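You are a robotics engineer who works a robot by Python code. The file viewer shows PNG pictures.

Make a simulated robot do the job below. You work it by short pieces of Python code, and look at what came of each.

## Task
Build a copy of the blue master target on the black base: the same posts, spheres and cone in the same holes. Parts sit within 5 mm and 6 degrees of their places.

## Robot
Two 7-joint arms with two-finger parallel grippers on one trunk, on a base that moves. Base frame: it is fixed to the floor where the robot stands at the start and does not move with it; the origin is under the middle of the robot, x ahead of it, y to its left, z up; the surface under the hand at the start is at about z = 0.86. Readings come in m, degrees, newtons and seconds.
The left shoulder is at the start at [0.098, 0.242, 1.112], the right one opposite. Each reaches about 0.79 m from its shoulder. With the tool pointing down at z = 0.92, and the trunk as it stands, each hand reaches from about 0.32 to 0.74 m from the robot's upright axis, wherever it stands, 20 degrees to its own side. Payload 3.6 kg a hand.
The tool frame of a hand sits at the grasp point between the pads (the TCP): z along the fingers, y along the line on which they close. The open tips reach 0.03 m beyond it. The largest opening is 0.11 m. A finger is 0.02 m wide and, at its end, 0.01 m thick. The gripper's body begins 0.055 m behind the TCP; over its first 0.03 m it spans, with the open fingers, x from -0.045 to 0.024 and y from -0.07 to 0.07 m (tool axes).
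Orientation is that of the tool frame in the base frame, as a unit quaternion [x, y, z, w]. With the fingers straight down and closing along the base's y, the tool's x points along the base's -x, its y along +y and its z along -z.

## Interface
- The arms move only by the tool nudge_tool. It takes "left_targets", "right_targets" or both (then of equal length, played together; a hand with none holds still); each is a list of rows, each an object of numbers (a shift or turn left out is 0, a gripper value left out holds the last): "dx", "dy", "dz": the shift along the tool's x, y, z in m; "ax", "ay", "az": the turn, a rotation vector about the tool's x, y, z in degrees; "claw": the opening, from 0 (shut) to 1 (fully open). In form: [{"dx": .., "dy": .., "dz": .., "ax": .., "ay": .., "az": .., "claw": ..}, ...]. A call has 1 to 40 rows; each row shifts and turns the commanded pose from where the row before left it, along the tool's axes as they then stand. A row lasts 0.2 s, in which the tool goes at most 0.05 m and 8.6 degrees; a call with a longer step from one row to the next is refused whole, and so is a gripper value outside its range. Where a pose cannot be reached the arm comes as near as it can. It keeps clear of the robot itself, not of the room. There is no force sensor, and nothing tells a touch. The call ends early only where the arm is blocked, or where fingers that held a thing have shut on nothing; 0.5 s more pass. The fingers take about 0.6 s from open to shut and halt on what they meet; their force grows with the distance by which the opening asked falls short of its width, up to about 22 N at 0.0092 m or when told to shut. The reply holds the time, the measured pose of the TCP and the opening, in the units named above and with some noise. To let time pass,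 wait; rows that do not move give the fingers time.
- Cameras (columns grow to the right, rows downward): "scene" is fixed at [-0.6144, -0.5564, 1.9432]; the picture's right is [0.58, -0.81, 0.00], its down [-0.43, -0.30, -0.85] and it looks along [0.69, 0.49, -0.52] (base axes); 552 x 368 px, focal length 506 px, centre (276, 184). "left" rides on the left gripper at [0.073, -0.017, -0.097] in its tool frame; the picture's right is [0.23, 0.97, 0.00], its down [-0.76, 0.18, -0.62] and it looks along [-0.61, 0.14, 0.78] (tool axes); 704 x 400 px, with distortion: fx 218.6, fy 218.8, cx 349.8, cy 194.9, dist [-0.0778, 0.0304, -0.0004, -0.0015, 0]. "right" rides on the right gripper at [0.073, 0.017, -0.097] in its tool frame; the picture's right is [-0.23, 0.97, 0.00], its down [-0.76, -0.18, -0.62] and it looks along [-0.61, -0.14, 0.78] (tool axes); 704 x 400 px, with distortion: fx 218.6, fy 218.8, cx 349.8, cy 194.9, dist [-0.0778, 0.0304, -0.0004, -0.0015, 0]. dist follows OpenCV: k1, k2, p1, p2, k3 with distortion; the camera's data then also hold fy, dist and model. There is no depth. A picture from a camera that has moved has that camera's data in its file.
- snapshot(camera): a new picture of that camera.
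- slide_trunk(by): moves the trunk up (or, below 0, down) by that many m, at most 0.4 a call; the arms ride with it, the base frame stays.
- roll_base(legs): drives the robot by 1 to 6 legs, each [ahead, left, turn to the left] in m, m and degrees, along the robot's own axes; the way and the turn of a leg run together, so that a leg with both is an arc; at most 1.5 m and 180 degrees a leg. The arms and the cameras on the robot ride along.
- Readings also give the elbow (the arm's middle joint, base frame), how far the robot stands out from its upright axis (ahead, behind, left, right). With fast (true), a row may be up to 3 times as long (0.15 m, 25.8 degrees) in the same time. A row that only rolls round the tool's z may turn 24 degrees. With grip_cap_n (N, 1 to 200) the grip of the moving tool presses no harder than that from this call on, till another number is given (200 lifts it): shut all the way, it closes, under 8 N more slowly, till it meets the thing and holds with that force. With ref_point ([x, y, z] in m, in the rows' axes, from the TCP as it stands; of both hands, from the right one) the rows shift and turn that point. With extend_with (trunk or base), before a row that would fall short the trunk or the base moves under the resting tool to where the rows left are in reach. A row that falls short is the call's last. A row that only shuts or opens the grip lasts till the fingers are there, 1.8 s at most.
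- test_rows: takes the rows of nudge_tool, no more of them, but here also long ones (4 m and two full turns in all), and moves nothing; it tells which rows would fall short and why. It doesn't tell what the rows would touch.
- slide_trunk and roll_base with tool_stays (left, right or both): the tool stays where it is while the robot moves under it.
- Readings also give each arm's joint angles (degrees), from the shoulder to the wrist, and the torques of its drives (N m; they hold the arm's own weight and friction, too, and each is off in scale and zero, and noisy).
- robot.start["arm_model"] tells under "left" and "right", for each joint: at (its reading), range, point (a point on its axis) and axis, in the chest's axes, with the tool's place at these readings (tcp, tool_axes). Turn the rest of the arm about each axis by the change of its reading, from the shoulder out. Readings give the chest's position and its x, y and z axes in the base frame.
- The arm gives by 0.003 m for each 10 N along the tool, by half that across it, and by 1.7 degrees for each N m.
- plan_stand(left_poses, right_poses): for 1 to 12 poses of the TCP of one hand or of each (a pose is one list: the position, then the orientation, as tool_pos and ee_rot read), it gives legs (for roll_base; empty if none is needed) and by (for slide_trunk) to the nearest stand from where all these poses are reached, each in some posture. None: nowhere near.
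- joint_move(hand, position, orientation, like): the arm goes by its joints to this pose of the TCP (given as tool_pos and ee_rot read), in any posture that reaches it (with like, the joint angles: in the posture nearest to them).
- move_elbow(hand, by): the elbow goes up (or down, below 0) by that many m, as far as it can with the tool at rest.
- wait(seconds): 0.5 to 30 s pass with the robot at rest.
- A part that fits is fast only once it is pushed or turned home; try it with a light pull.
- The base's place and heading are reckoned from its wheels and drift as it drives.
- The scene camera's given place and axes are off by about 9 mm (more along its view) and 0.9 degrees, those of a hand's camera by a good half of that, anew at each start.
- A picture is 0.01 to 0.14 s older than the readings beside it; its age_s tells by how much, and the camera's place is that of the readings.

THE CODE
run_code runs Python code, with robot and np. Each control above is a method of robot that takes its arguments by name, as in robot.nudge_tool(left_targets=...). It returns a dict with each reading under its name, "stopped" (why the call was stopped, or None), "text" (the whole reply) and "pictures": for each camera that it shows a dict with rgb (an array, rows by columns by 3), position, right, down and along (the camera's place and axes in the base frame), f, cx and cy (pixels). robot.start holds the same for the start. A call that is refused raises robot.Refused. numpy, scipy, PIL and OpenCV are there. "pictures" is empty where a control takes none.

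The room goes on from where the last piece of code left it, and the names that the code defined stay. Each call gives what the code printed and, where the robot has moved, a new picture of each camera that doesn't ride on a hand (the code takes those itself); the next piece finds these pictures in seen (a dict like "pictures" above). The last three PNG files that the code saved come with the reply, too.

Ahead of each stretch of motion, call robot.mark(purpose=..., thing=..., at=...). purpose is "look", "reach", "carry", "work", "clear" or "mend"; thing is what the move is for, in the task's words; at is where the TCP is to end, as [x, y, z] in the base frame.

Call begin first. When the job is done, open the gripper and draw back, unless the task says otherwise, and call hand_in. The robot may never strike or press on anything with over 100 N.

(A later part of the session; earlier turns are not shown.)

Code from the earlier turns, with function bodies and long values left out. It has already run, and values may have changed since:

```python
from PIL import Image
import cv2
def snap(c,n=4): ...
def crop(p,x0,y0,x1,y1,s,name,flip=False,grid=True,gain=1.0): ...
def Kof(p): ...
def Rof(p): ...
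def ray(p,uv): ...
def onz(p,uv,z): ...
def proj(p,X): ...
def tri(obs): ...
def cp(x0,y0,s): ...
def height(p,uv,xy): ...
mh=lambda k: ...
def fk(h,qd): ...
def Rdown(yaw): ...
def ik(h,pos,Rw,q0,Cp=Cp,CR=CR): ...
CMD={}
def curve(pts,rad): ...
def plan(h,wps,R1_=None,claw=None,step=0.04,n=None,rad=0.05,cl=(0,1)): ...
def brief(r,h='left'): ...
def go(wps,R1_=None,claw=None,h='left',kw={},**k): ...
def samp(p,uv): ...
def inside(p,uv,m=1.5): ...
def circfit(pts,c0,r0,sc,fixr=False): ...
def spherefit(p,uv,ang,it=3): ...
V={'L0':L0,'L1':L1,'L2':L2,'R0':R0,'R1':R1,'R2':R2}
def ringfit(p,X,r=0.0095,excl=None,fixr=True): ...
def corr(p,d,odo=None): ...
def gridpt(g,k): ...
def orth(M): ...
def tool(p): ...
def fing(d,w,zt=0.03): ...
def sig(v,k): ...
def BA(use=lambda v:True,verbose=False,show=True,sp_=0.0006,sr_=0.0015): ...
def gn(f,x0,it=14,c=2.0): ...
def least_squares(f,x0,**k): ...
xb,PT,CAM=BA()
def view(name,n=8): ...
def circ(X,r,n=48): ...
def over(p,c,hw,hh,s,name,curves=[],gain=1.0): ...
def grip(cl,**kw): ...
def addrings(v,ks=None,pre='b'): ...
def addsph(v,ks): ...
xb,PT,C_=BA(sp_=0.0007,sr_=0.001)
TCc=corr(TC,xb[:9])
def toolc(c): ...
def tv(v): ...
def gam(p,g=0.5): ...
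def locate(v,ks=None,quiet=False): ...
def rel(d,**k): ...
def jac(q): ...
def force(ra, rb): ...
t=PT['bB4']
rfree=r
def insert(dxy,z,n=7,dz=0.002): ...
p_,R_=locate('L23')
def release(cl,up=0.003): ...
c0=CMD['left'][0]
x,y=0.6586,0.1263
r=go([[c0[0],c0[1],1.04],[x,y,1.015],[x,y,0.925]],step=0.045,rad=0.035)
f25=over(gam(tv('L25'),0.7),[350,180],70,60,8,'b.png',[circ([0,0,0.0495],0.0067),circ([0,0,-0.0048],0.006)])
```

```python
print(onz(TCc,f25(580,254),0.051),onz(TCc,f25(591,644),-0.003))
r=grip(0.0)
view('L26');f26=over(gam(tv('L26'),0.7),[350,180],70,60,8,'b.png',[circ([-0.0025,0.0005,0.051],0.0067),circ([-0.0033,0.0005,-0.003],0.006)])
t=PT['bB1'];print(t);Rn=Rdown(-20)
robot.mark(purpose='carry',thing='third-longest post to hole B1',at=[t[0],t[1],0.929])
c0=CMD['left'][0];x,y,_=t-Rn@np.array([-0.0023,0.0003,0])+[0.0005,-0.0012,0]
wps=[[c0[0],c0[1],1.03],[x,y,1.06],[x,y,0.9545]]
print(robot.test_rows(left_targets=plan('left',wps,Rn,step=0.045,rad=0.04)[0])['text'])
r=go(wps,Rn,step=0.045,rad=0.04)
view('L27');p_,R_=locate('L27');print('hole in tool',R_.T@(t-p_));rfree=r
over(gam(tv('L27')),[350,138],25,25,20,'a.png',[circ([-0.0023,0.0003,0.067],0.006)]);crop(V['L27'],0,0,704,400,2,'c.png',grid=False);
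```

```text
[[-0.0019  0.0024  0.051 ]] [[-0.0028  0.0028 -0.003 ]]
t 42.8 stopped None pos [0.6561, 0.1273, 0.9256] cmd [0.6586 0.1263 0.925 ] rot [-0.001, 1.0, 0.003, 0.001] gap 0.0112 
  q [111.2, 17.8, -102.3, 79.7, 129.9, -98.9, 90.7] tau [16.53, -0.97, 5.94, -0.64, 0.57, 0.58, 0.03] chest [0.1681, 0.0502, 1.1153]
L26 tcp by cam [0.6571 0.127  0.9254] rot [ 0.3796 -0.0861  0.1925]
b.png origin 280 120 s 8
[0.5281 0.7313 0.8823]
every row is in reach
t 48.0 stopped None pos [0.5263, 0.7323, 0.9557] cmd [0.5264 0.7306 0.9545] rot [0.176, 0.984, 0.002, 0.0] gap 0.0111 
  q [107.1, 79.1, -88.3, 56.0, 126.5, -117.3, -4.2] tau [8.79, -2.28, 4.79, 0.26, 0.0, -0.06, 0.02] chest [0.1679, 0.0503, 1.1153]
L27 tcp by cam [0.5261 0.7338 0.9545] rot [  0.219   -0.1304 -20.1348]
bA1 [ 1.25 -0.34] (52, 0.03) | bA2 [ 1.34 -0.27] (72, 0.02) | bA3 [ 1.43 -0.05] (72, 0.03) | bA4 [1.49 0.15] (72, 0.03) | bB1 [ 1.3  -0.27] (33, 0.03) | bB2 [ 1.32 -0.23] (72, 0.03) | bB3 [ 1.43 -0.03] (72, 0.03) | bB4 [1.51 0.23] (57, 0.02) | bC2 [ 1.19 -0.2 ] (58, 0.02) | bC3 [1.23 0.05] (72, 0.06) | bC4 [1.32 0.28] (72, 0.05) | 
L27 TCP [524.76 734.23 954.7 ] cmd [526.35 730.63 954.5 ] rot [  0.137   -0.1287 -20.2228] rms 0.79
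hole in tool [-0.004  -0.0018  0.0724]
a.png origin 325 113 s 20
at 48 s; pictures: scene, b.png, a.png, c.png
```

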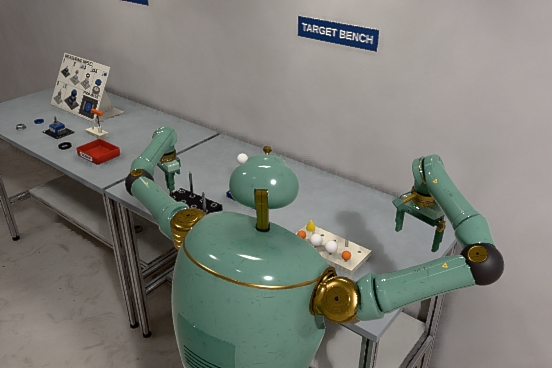

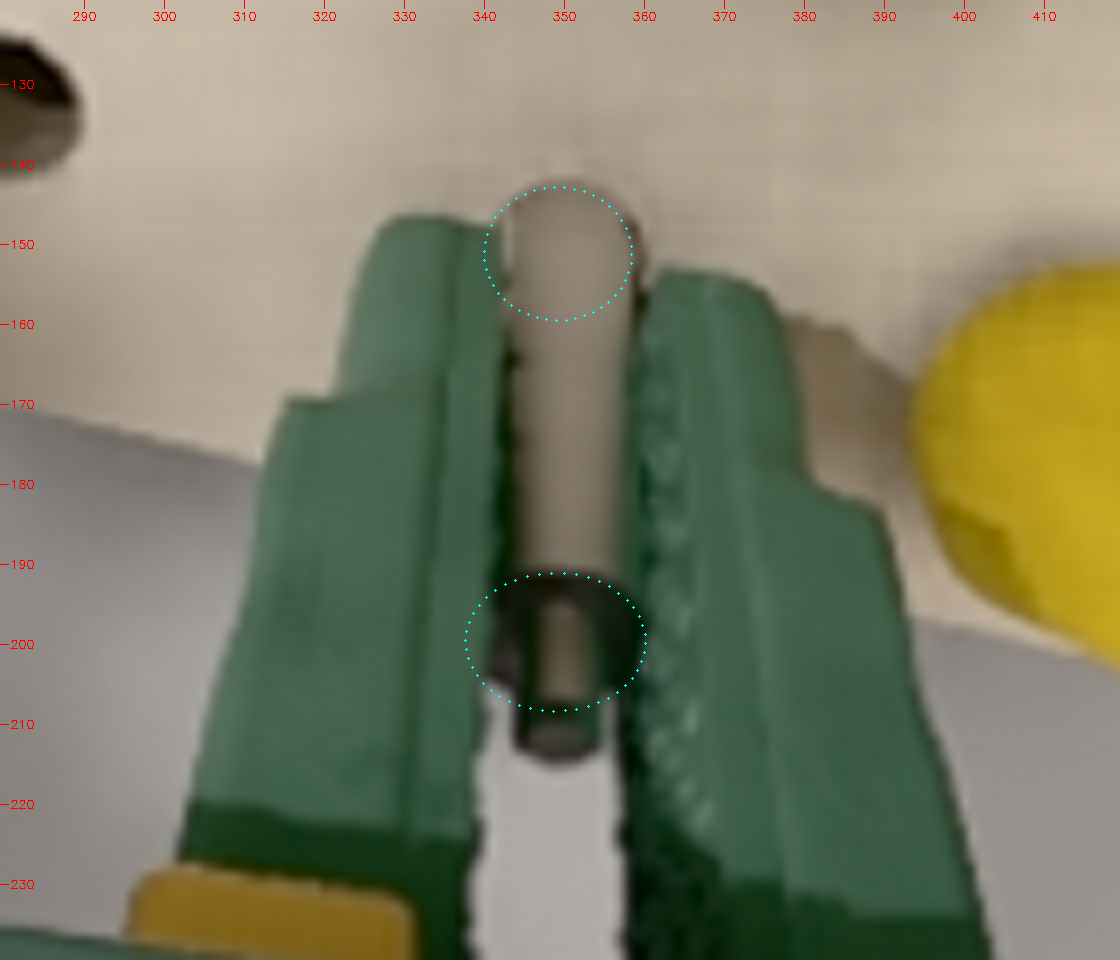

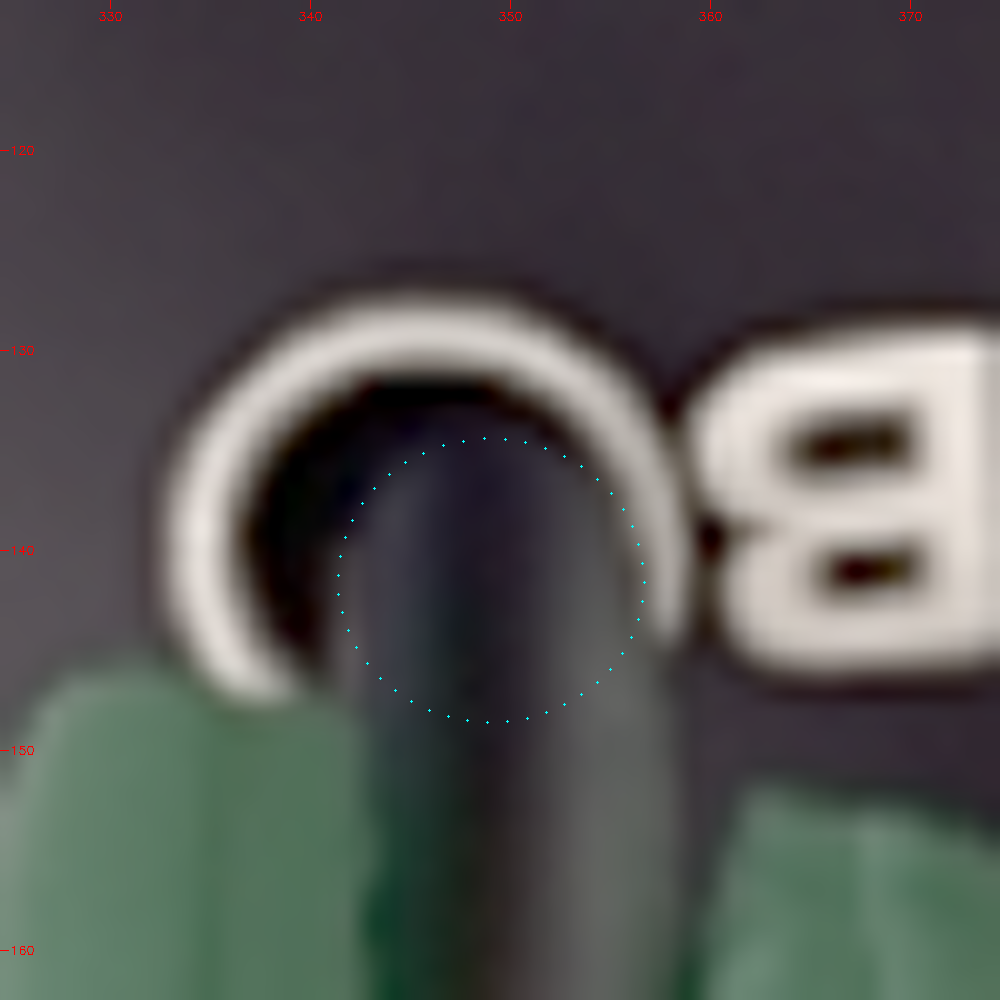

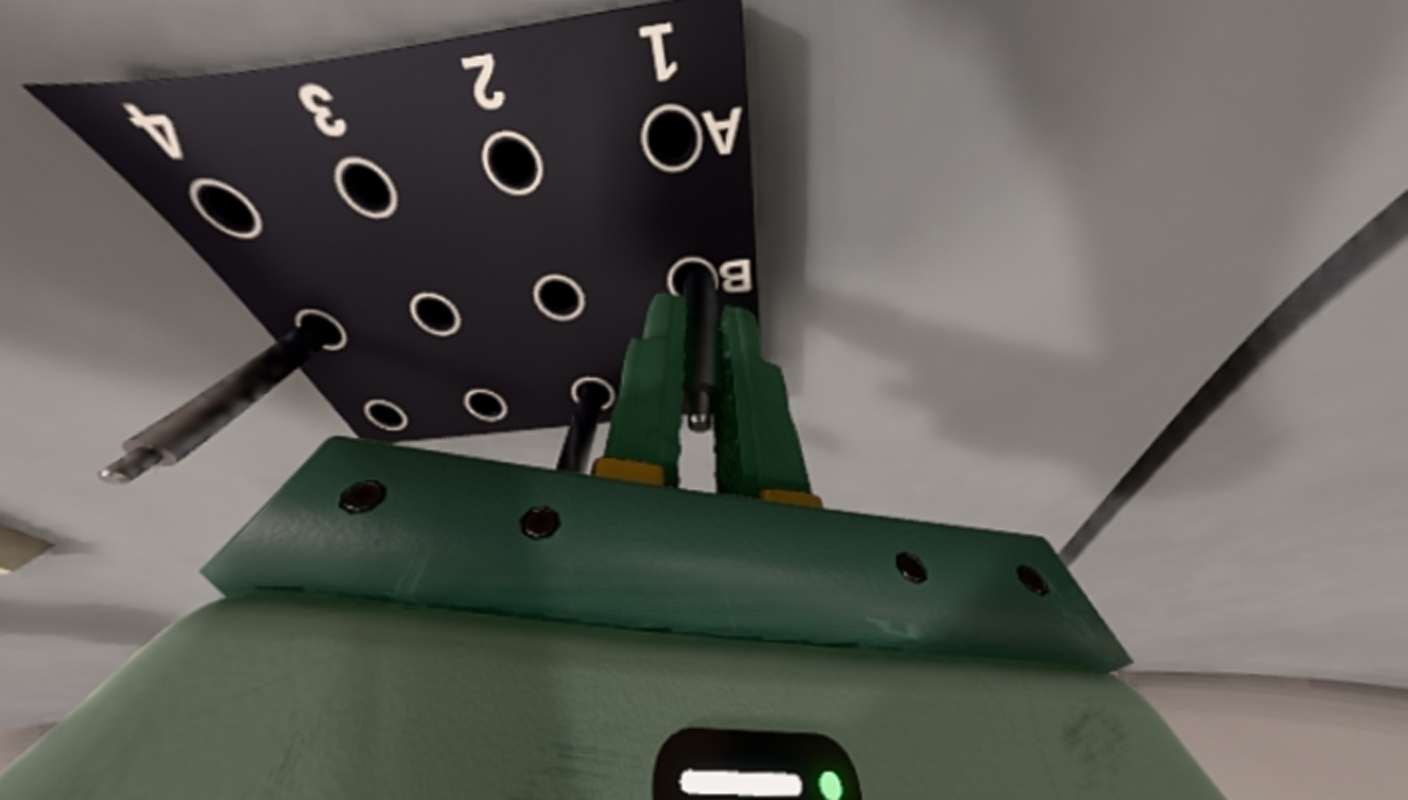

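```python
def err(t,p_,R_,held): return (t-(p_+R_@np.array(held)))
held=[-0.0016,0.0003,0.066]
e=err(t,p_,R_,held);print(e)
r=rel([e[0],e[1],-0.003],n=2)
view('L28');p_,R_=locate('L28');e=err(t,p_,R_,held);print(e);rfree=r
over(gam(tv('L28')),[350,138],25,25,20,'a.png',[circ(held,0.006)])
if np.linalg.norm(e[:2])<0.0012:
    robot.mark(purpose='work',thing='press third-longest post home in B1',at=[t[0],t[1],0.9285])
    r=insert(e[:2],0.9235,dz=0.001)
    view('L29');p_,R_=locate('L29');print('hole in tool',R_.T@(t-p_),force(rfree,r))
    over(gam(tv('L29'),0.6),[350,180],70,60,8,'b.png',[circ([-0.0033,0.0005,-0.003],0.006)]);
```

```text
[ 0.0016 -0.0028 -0.0064]
t 49.3 stopped None pos [0.5266, 0.7291, 0.951] cmd [0.5279 0.7279 0.9515] rot [0.175, 0.985, 0.001, 0.001] gap 0.0111 
  q [106.6, 79.3, -88.4, 57.2, 126.4, -116.6, -3.5] tau [8.89, -1.99, 4.9, 0.23, 0.03, -0.01, -0.03] chest [0.1679, 0.0503, 1.1153]
L28 tcp by cam [0.5275 0.7279 0.9518] rot [  0.3576  -0.2192 -20.2125]
bA1 [ 1.17 -1.86] (52, 0.02) | bA2 [ 1.14 -1.8 ] (72, 0.02) | bA3 [ 1.1  -1.53] (72, 0.03) | bA4 [ 1.04 -1.21] (72, 0.04) | bB1 [ 1.31 -1.91] (36, 0.03) | bB2 [ 1.2 -1.9] (72, 0.02) | bB3 [ 1.15 -1.67] (72, 0.02) | bB4 [ 1.07 -1.36] (57, 0.03) | bC2 [ 1.18 -1.99] (52, 0.03) | bC3 [ 1.08 -1.79] (72, 0.02) | bC4 [ 0.95 -1.46] (72, 0.06) | 
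L28 TCP [526.37 729.97 951.92] cmd [527.94 727.86 951.5 ] rot [  0.2321  -0.176  -20.2012] rms 0.98
[-0.0001  0.0014 -0.0036]
a.png origin 325 113 s 20
at 49 s; pictures: scene, a.png
```

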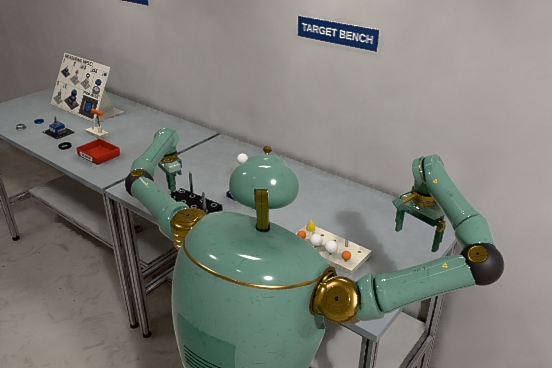

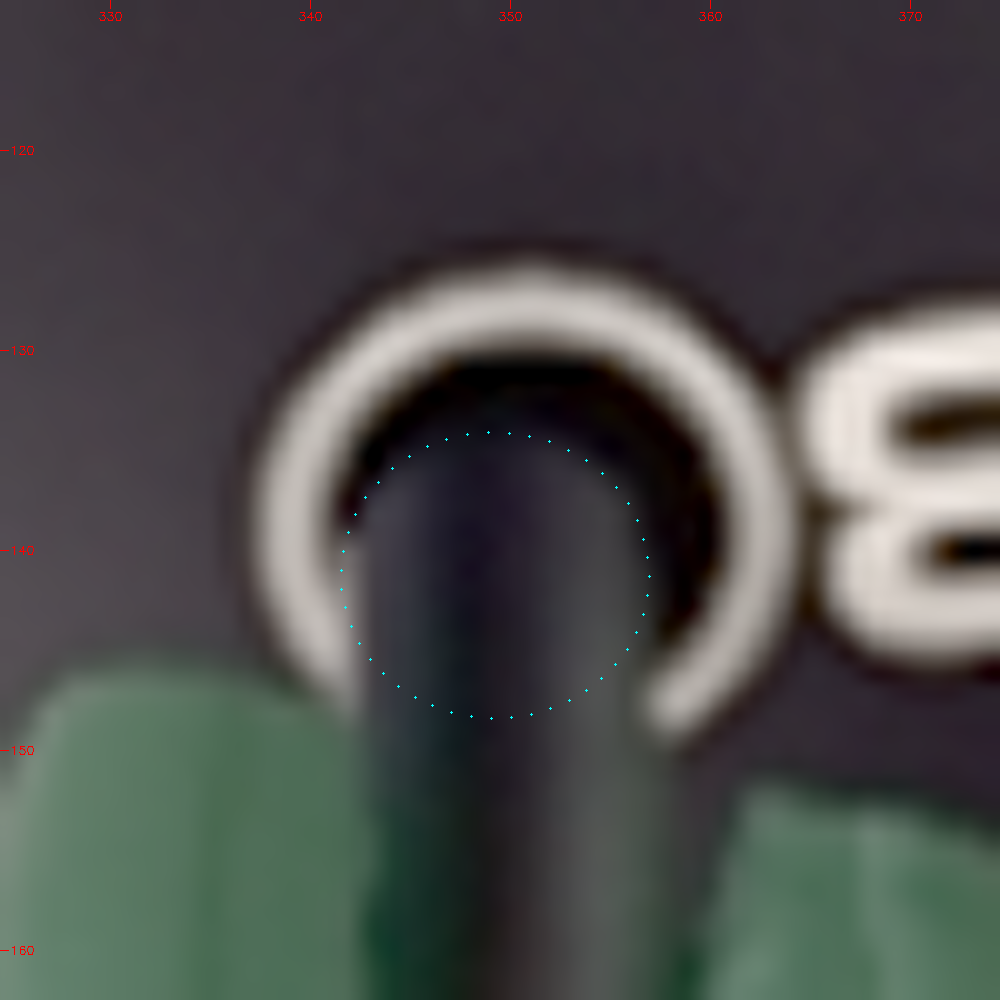

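```python
import time
_view=view
def view(name,n=8):
    time.sleep(0.7);return _view(name,n)
view('L28b');p_,R_=locate('L28b');e=err(t,p_,R_,held);print(e)
robot.mark(purpose='work',thing='press third-longest post home in B1',at=[t[0],t[1],0.9285])
r=insert(e[:2],0.9235,dz=0.001)
view('L29');p_,R_=locate('L29');print('hole in tool',R_.T@(t-p_),force(rfree,r))
over(gam(tv('L29'),0.6),[350,180],70,60,8,'b.png',[circ([-0.0033,0.0005,-0.003],0.006)]);
```

```text
L28b tcp by cam [0.5275 0.7279 0.9518] rot [  0.3576  -0.2192 -20.2125]
bA1 [ 1.17 -1.86] (52, 0.02) | bA2 [ 1.14 -1.8 ] (72, 0.02) | bA3 [ 1.1  -1.53] (72, 0.03) | bA4 [ 1.04 -1.21] (72, 0.05) | bB1 [ 1.31 -1.91] (36, 0.03) | bB2 [ 1.2 -1.9] (72, 0.03) | bB3 [ 1.15 -1.67] (72, 0.02) | bB4 [ 1.07 -1.36] (57, 0.03) | bC2 [ 1.18 -1.99] (52, 0.03) | bC3 [ 1.09 -1.79] (72, 0.02) | bC4 [ 0.95 -1.46] (72, 0.06) | 
L28b TCP [526.37 729.97 951.92] cmd [527.94 727.86 951.5 ] rot [  0.2321  -0.1758 -20.2014] rms 0.98
[-0.0001  0.0014 -0.0036]
t 50.9 stopped None pos [0.527, 0.7302, 0.9285] cmd [0.5278 0.7293 0.9235] rot [0.175, 0.985, 0.0, 0.001] gap 0.0111 
  q [102.7, 79.2, -88.9, 56.3, 125.3, -110.8, -7.1] tau [6.25, -1.35, 3.57, -0.51, -0.05, 0.17, -0.04] chest [0.166, 0.0493, 1.1164]
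L29 tcp by cam [0.5281 0.7309 0.9283] rot [  0.0707  -0.1447 -20.2481]
bA1 [ 1.53 -0.7 ] (52, 0.13) | bA2 [ 1.44 -1.08] (72, 0.02) | bA3 [ 1.3  -1.36] (72, 0.14) | bA4 [ 1.18 -1.67] (72, 0.13) | bB2 [ 1.86 -1.15] (72, 0.09) | bB3 [ 1.75 -1.41] (72, 0.06) | bB4 [ 1.63 -1.61] (57, 0.05) | bC2 [ 2.03 -1.27] (57, 0.04) | bC3 [ 1.97 -1.49] (72, 0.03) | 
L29 TCP [526.74 731.67 927.39] cmd [527.83 729.26 923.5 ] rot [  0.0383  -0.1632 -20.1713] rms 0.9
hole in tool [-0.0013  0.0001  0.0451] [ 0.8161  2.6192 -7.2231]
b.png origin 280 120 s 8
at 51 s; pictures: scene, b.png
```

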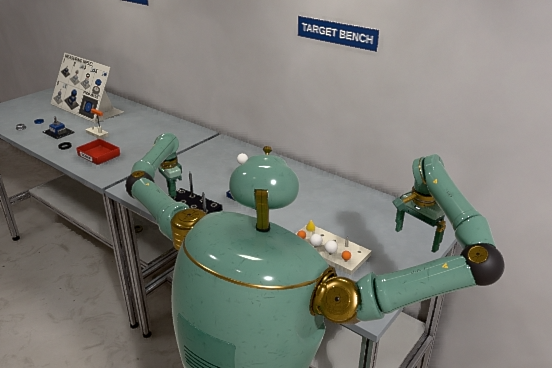

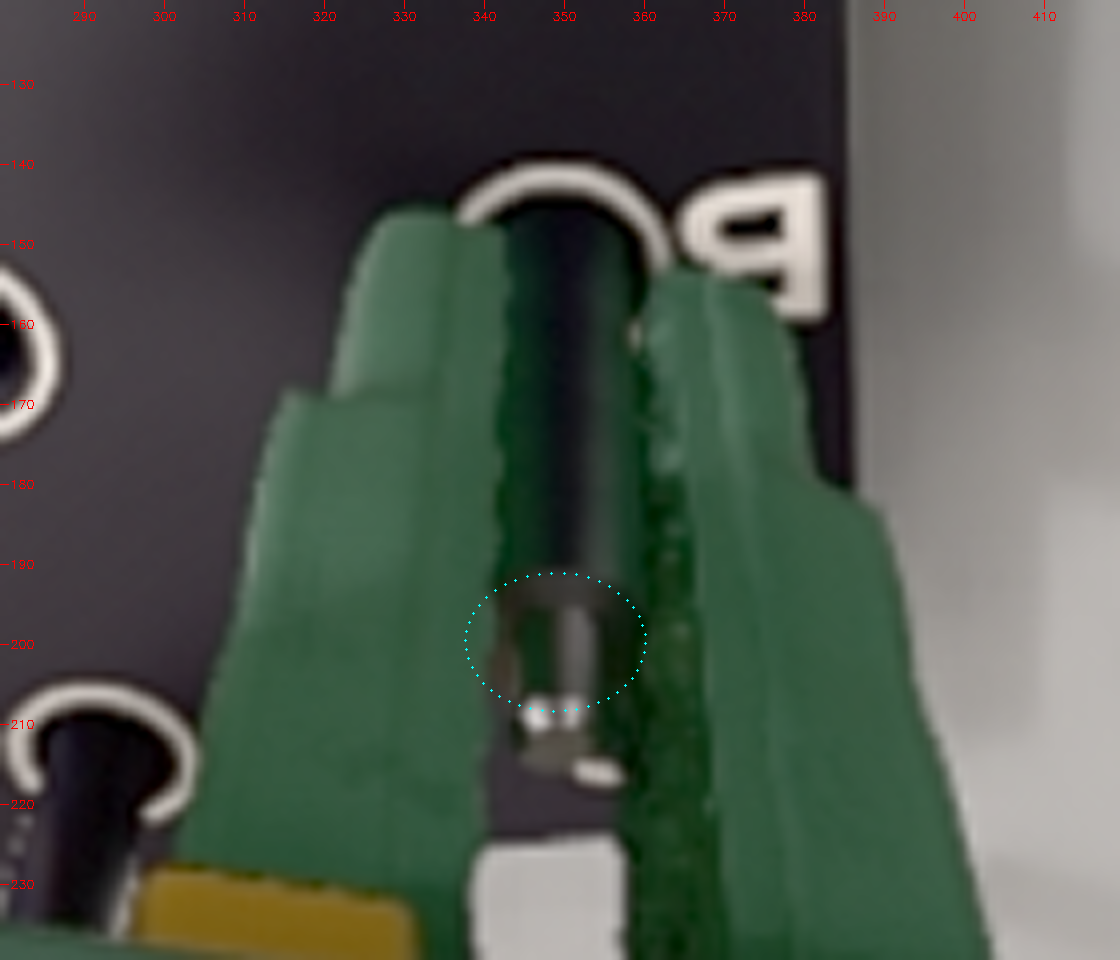

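```python
robot.mark(purpose='clear',thing='third-longest post in B1',at=[t[0],t[1],1.04])
release(0.28)
view('L30');locate('L30');over(gam(tv('L30'),0.6),[350,180],50,50,8,'a.png',[]);
robot.mark(purpose='reach',thing='shortest post',at=[0.6527,0.027,0.916])
c0=CMD['left'][0];x,y=0.6535,0.0268
r=go([[c0[0],c0[1],1.06],[x,y,0.995],[x,y,0.9155]],Rdown(0),step=0.045,rad=0.035)
view('L31');f31=over(gam(tv('L31'),0.7),[350,170],60,50,9,'b.png',[circ([0,0,0.0405],0.0067),circ([0,0,0.0113],0.006)])
```

```text
t 51.7 stopped None pos [0.5272, 0.7303, 0.9288] cmd [0.5278 0.7293 0.9265] rot [0.175, 0.985, 0.001, 0.0] gap 0.0313 
  q [102.8, 79.3, -88.8, 56.7, 125.3, -111.1, -6.7] tau [8.15, -0.35, 4.82, 0.61, 0.03, 0.14, -0.04] chest [0.1676, 0.0504, 1.1154]
L30 tcp by cam [0.5285 0.7303 0.9269] rot [  0.023   -0.1348 -20.0793]
bA1 [ 1.23 -0.69] (52, 0.03) | bA2 [ 1.31 -0.54] (72, 0.03) | bA3 [ 1.36 -0.24] (72, 0.03) | bA4 [1.41 0.02] (72, 0.03) | bB1 [ 1.15 -0.66] (34, 0.04) | bB2 [ 1.18 -0.5 ] (72, 0.04) | bB3 [ 1.26 -0.18] (72, 0.03) | bB4 [1.33 0.12] (57, 0.05) | bC3 [ 0.99 -0.13] (72, 0.04) | 
L30 TCP [527.2  730.99 927.29] cmd [527.83 729.26 926.5 ] rot [ -0.0341  -0.1391 -20.1498] rms 0.73
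a.png origin 300 130 s 8
t 56.8 stopped None pos [0.6524, 0.0283, 0.9163] cmd [0.6535 0.0268 0.9155] rot [0.001, 1.0, 0.0, 0.001] gap 0.0313 
  q [109.1, 1.4, -102.0, 66.0, 131.0, -98.5, 93.2] tau [15.82, -0.09, 5.11, -1.42, 0.02, 0.2, -0.02] chest [0.1672, 0.0495, 1.1163]
L31 tcp by cam [0.6525 0.0282 0.9157] rot [ 0.036   0.0484 -0.0817]
b.png origin 290 120 s 9
at 57 s; pictures: scene, a.png, b.png
```

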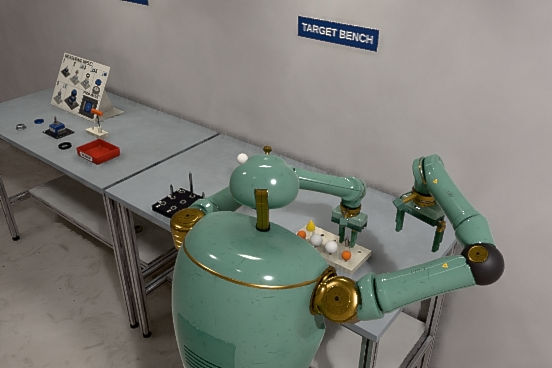

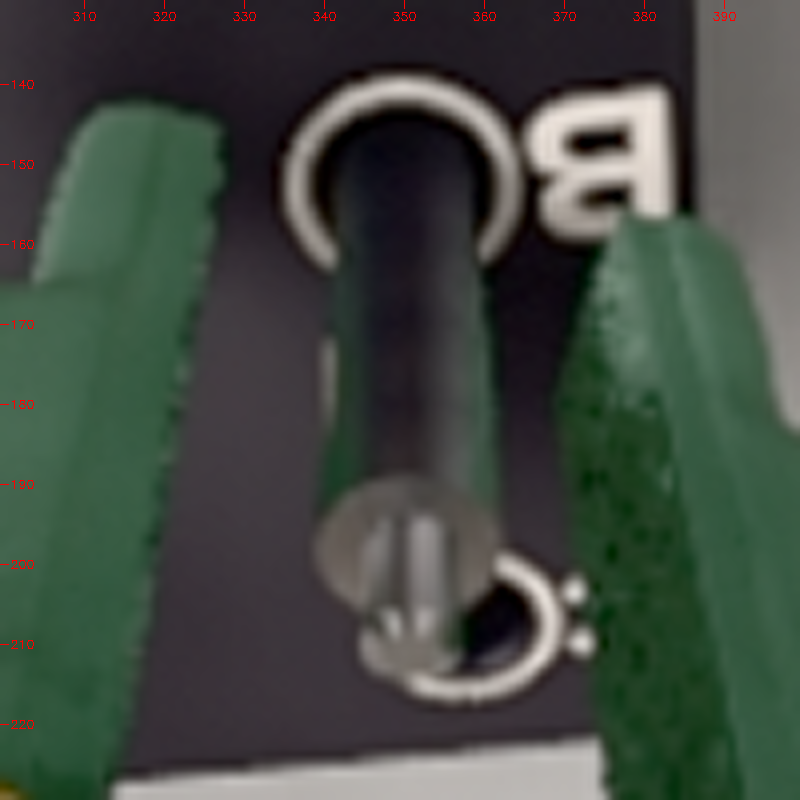

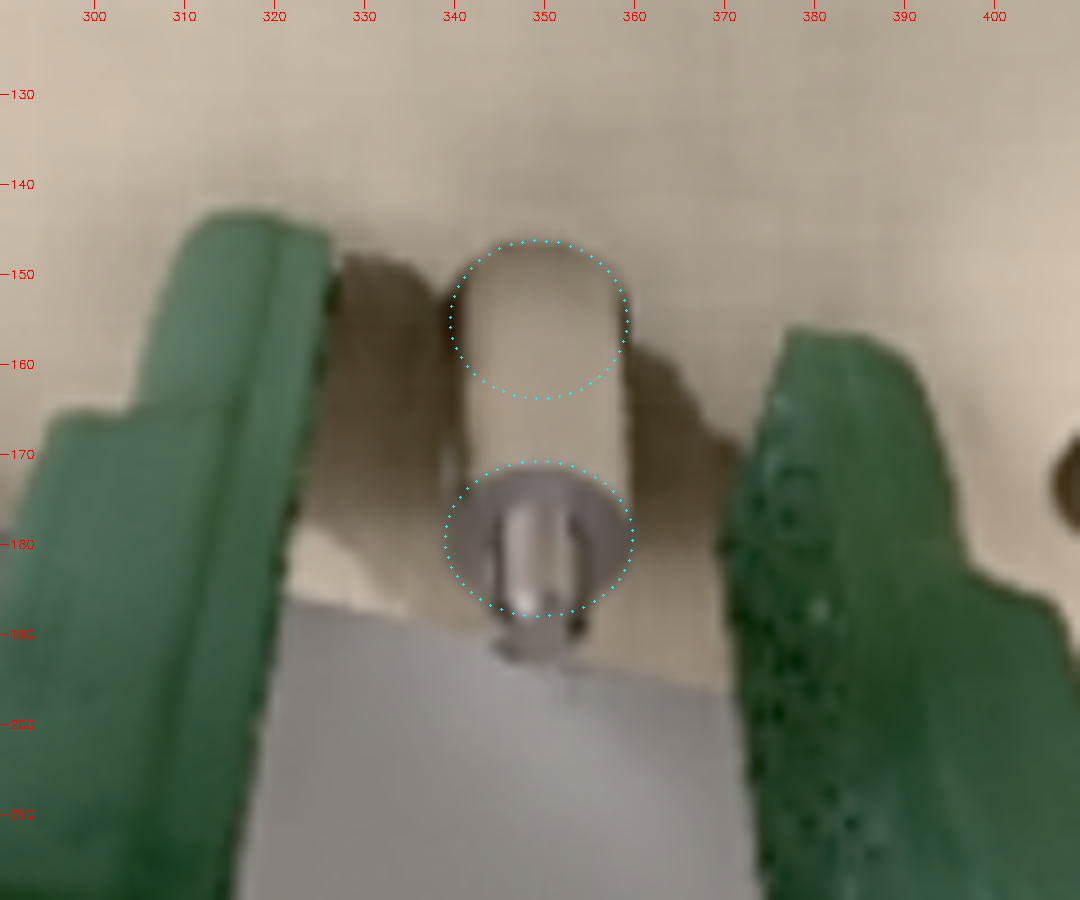

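```python
r=grip(0.0)
view('L32');f32=over(gam(tv('L32'),0.7),[350,170],60,50,9,'b.png',[circ([0,0,0.0405],0.0067),circ([0,0,0.0113],0.006)])
t=PT['bA3'];print(t);Rn=Rdown(-15);held=[0,0.0003,0.056]
robot.mark(purpose='carry',thing='shortest post to hole A3',at=[t[0],t[1],0.9185])
c0=CMD['left'][0];x,y,_=t-Rn@np.array(held)+[0.0008,-0.0018,0]
wps=[[c0[0],c0[1],1.005],[x,y,1.045],[x,y,0.9425]]
r=go(wps,Rn,step=0.045,rad=0.04)
view('L33');p_,R_=locate('L33');e=err(t,p_,R_,held);print(e);rfree=r
over(gam(tv('L33')),[350,160],35,40,14,'a.png',[circ(held,0.006),circ([0,0,0.0113],0.006)]);crop(V['L33'],0,0,704,400,2,'c.png',grid=False);
```

```text
t 57.5 stopped None pos [0.6524, 0.0274, 0.9166] cmd [0.6535 0.0268 0.9155] rot [0.001, 1.0, 0.0, 0.0] gap 0.0107 
  q [109.0, 1.2, -102.0, 65.7, 131.0, -98.6, 93.1] tau [15.97, -0.37, 5.44, -1.85, 0.09, 0.08, -0.02] chest [0.1674, 0.0495, 1.1162]
L32 tcp by cam [0.654  0.0285 0.9167] rot [ 0.1068 -0.0304  0.0431]
b.png origin 290 120 s 9
[0.4758 0.619  0.8823]
t 61.9 stopped None pos [0.4744, 0.619, 0.9425] cmd [0.4766 0.6169 0.9425] rot [0.131, 0.991, -0.001, -0.001] gap 0.0107 
  q [121.9, 95.3, -103.9, 98.1, 128.7, -117.7, 27.4] tau [5.91, -4.55, 6.05, 0.69, 0.03, -0.1, -0.03] chest [0.1672, 0.0499, 1.1163]
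L33 tcp by cam [0.4748 0.6186 0.9423] rot [  0.0271   0.0629 -15.121 ]
bA1 [ 0.36 -0.36] (52, 0.03) | bA2 [ 0.29 -0.55] (72, 0.04) | bA3 [ 0.15 -0.54] (47, 0.03) | bA4 [ 0.1  -0.46] (72, 0.03) | bB1 [ 0.54 -0.45] (45, 0.02) | bB2 [ 0.42 -0.61] (72, 0.03) | bB3 [ 0.19 -0.48] (32, 0.12) | bB4 [ 0.2 -0.5] (56, 0.02) | bC1 [ 0.5  -0.43] (52, 0.04) | bC2 [ 0.41 -0.77] (34, 0.03) | bC3 [ 0.32 -0.62] (48, 0.04) | 
L33 TCP [474.65 619.21 942.31] cmd [476.55 616.94 942.5 ] rot [ -0.0277   0.0732 -15.0674] rms 0.73
[ 0.0012 -0.0004 -0.004 ]
a.png origin 315 120 s 14
at 62 s; pictures: scene, b.png, a.png, c.png
```

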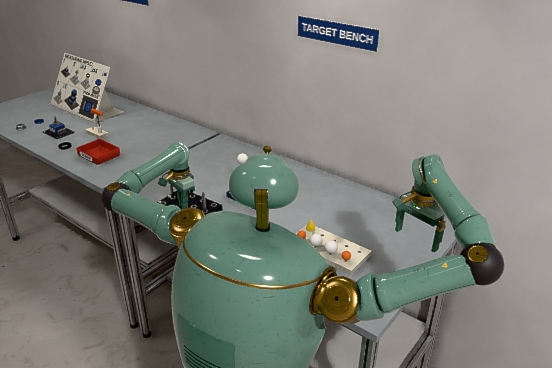

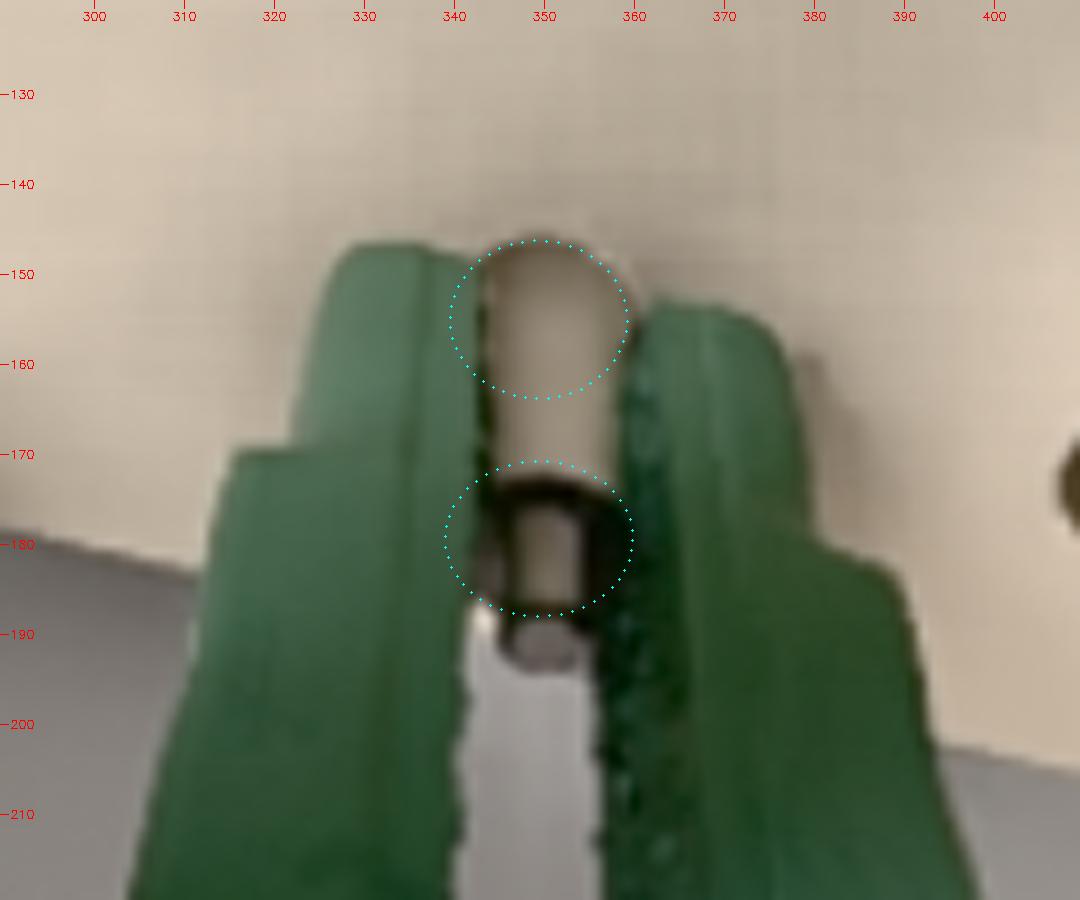

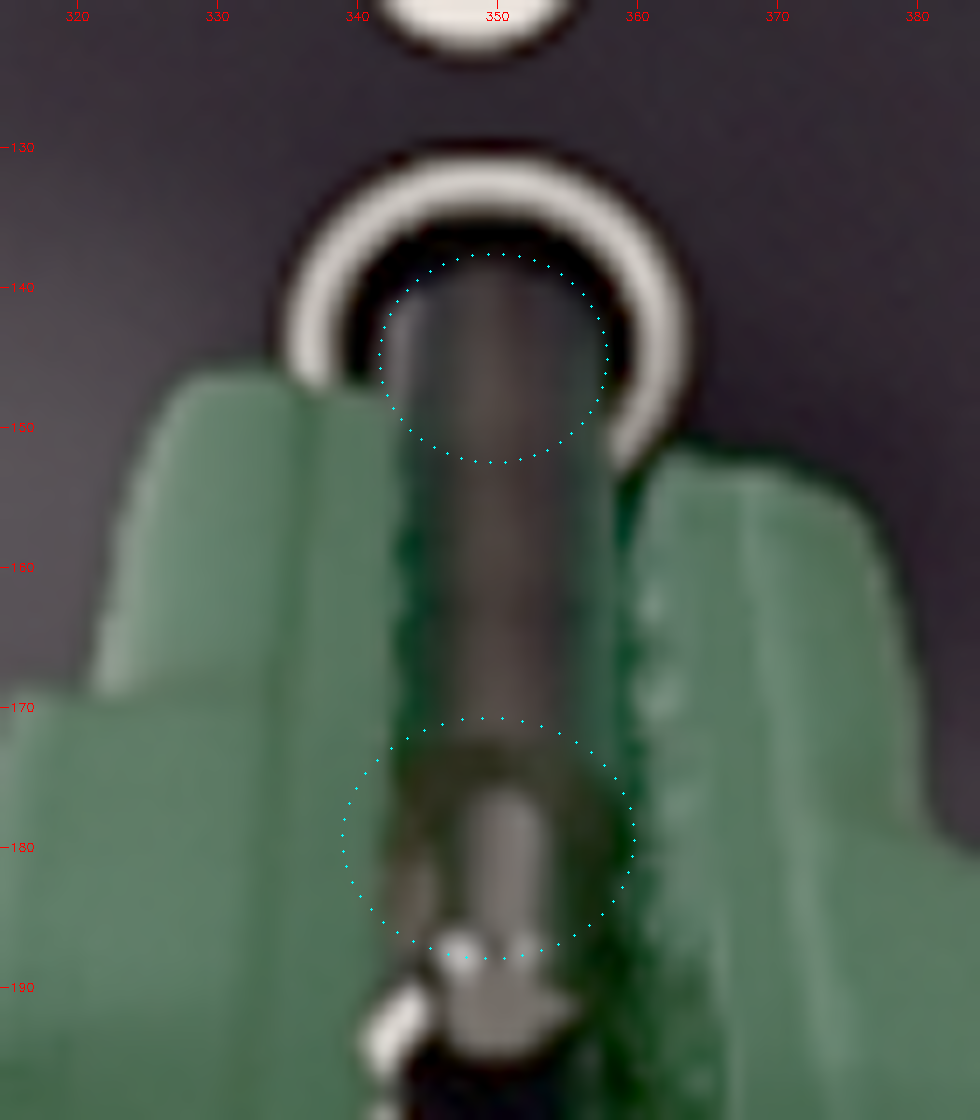

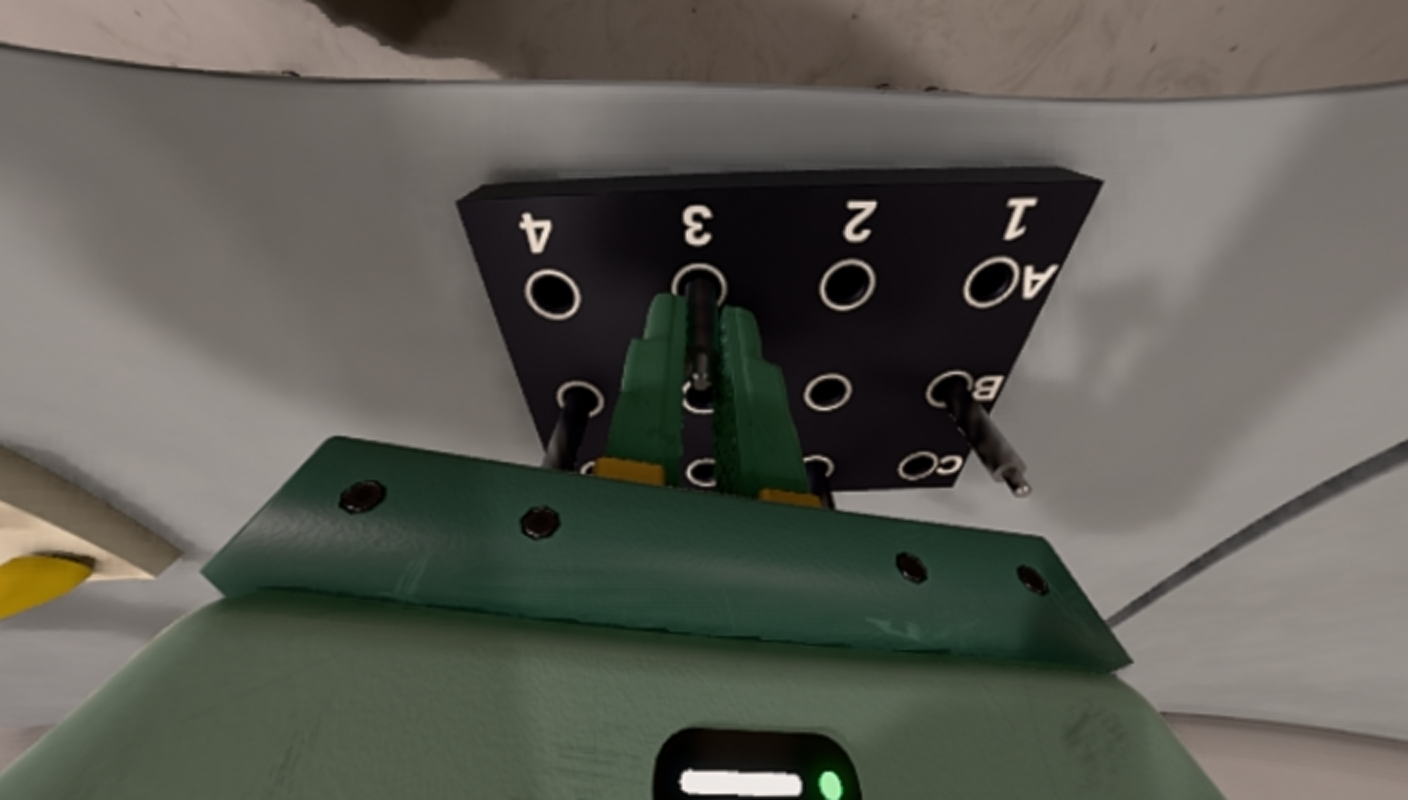

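```python
robot.mark(purpose='work',thing='press shortest post home in A3',at=[t[0],t[1],0.918])
r=insert([0.001,-0.0004],0.9135,dz=0.001)
view('L34');p_,R_=locate('L34');print('hole in tool',R_.T@(t-p_),force(rfree,r))
over(gam(tv('L34'),0.6),[350,170],50,40,9,'a.png',[circ([0,0,0.0113],0.006)]);
def rect(c,X,half=0.035,N=420,g=0.7):
    X=np.array(X,float);d=X-c['position'];d/=np.linalg.norm(d);a=np.cross(d,[0,0,1]);a/=np.linalg.norm(a);b=np.cross(d,a)
    s=np.linspace(-half,half,N);G=X+s[None,:,None]*a+s[:,None,None]*b;uv=proj(c,G.reshape(-1,3)).reshape(N,N,2).astype(np.float32)
    im=cv2.remap((255*(c['f32']/255)**g).astype(np.uint8),uv[...,0],uv[...,1],cv2.INTER_CUBIC)
    def pr(Q):
        Q=np.array(Q).reshape(-1,3)-c['position'];Q=Q*(np.linalg.norm(X-c['position'])/(Q@d))[:,None];return np.c_[Q@a,Q@b]/half*(N-1)/2+(N-1)/2
    return im,pr
def sheet(items,name,cols=3,**k):
    ims=[]
    for c,X,curves in items:
        im,pr=rect(c,X,**k)
        for C in curves:
            for u,v in pr(C): cv2.circle(im,(int(round(u)),int(round(v))),1,(0,255,255),-1)
        ims.append(im)
    while len(ims)%cols: ims.append(ims[0]*0)
    Image.fromarray(np.vstack([np.hstack(ims[i:i+cols]) for i in range(0,len(ims),cols)])).save(name)
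cb=PT['p4b']+(PT['p4b']-PT['p1b'])/3;print(cb);up=lambda z:np.array([0,0,z])
sheet([(CAM[v],cb+up(0.018),[]) for v in('L4','L20','L31')]+[(CAM[v],PT['mA1']+up(0.018),[]) for v in('L4','L25','L6')],'b.png')
```

```text
t 63.6 stopped None pos [0.4763, 0.6182, 0.9188] cmd [0.4776 0.6165 0.9135] rot [0.133, 0.991, 0.002, -0.001] gap 0.0107 
  q [119.3, 95.0, -106.2, 97.9, 124.4, -110.7, 23.7] tau [3.16, -5.43, 3.71, 0.79, 0.55, 0.92, 0.04] chest [0.1654, 0.0498, 1.1175]
L34 tcp by cam [0.4773 0.618  0.9177] rot [  0.197   -0.0056 -15.0748]
bA1 [ 1.45 -0.67] (52, 0.02) | bA2 [ 1.45 -0.77] (72, 0.05) | bA4 [ 1.47 -0.61] (72, 0.02) | bB1 [ 1.68 -0.63] (45, 0.02) | bB2 [ 1.63 -0.76] (72, 0.03) | bB3 [ 1.61 -0.59] (46, 0.08) | bB4 [ 1.6  -0.64] (56, 0.02) | bC1 [ 1.66 -0.58] (52, 0.05) | bC2 [ 1.79 -0.74] (30, 0.06) | 
L34 TCP [475.78 618.66 917.68] cmd [477.55 616.54 913.5 ] rot [  0.1784   0.041  -15.0753] rms 0.77
hole in tool [0.     0.0003 0.0354] [  5.5971  -1.1493 -11.7706]
a.png origin 300 130 s 9
[0.6612 0.1766 0.8755]
at 64 s; pictures: scene, a.png, b.png
```

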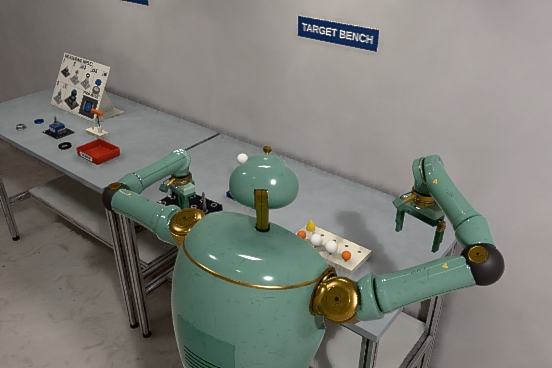

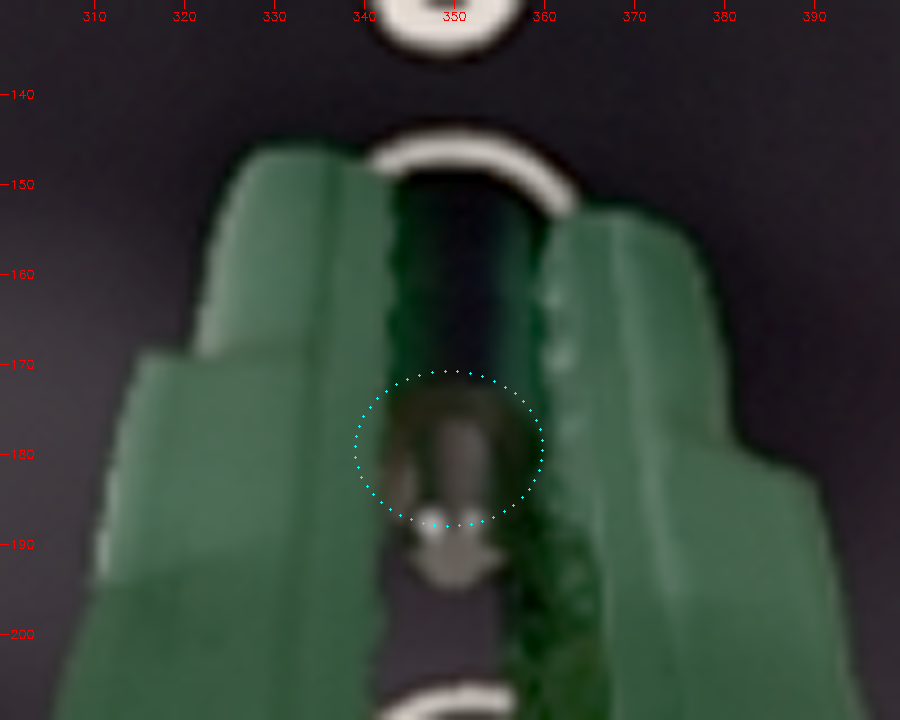

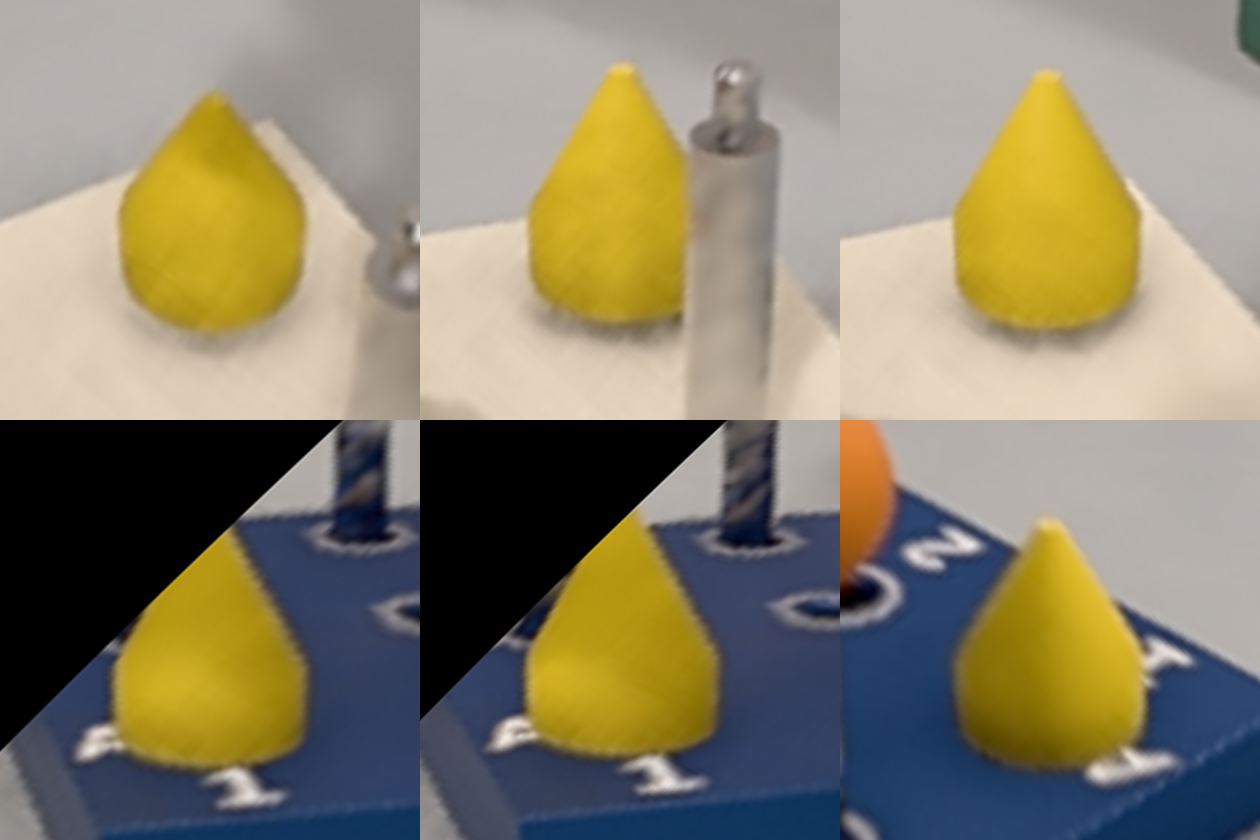

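```python
cone=lambda B:[circ(B,0.015),circ(B+up(0.012),0.015),circ(B+up(0.040),0.002,12)]
sheet([(CAM[v],cb+up(0.018),cone(cb+up(0.003))) for v in('L4','L20','L31')]+[(CAM[v],PT['mA1']+up(0.018),cone(PT['mA1'])) for v in('L4','L3','L6')],'c.png')
robot.mark(purpose='clear',thing='shortest post in A3',at=[t[0],t[1],1.02])
release(0.44)
view('L35');locate('L35');over(gam(tv('L35'),0.6),[350,180],50,50,8,'a.png',[]);
robot.mark(purpose='reach',thing='cone',at=[0.6615,0.1768,0.9115])
c0=CMD['left'][0];x,y=0.6625,0.1762
r=go([[c0[0],c0[1],1.035],[x,y,0.995],[x,y,0.9112]],Rdown(0),step=0.045,rad=0.03)
view('L36');f36=over(gam(tv('L36'),0.7),[350,170],60,50,9,'b.png',[circ([0,0,0.033],0.015),circ([0,0,0.021],0.015),circ([0,0,-0.007],0.002,12)])
```

```text
t 64.4 stopped None pos [0.4762, 0.6171, 0.9172] cmd [0.4776 0.6165 0.9165] rot [0.133, 0.991, 0.002, -0.001] gap 0.0488 
  q [119.1, 95.0, -106.2, 98.1, 124.3, -110.5, 24.0] tau [5.96, -4.17, 5.84, 0.61, 0.0, 0.18, -0.01] chest [0.1664, 0.0494, 1.1164]
L35 tcp by cam [0.4781 0.6175 0.9173] rot [  0.215    0.0994 -15.1603]
bA1 [1.72 0.86] (52, 0.07) | bA2 [1.65 0.32] (72, 0.17) | bA3 [ 1.52 -0.15] (55, 0.1) | bA4 [ 1.5  -0.53] (57, 0.06) | bB1 [2.38 0.82] (45, 0.02) | bB3 [ 2.19 -0.17] (72, 0.1) | bC1 [2.85 0.81] (52, 0.05) | 
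L35 TCP [477.12 617.67 916.28] cmd [477.55 616.54 916.5 ] rot [  0.1694   0.1267 -15.1036] rms 0.72
a.png origin 300 130 s 8
t 68.3 stopped None pos [0.662, 0.1768, 0.9129] cmd [0.6625 0.1762 0.9112] rot [0.001, 1.0, 0.0, 0.002] gap 0.0488 
  q [106.4, 25.7, -97.8, 82.7, 125.7, -101.6, 87.9] tau [15.13, -0.4, 5.73, -0.46, 0.0, 0.15, -0.01] chest [0.1667, 0.0493, 1.1165]
L36 tcp by cam [0.6624 0.1772 0.9114] rot [ 0.0465 -0.1259 -0.2431]
b.png origin 290 120 s 9
at 68 s; pictures: scene, c.png, a.png, b.png
```

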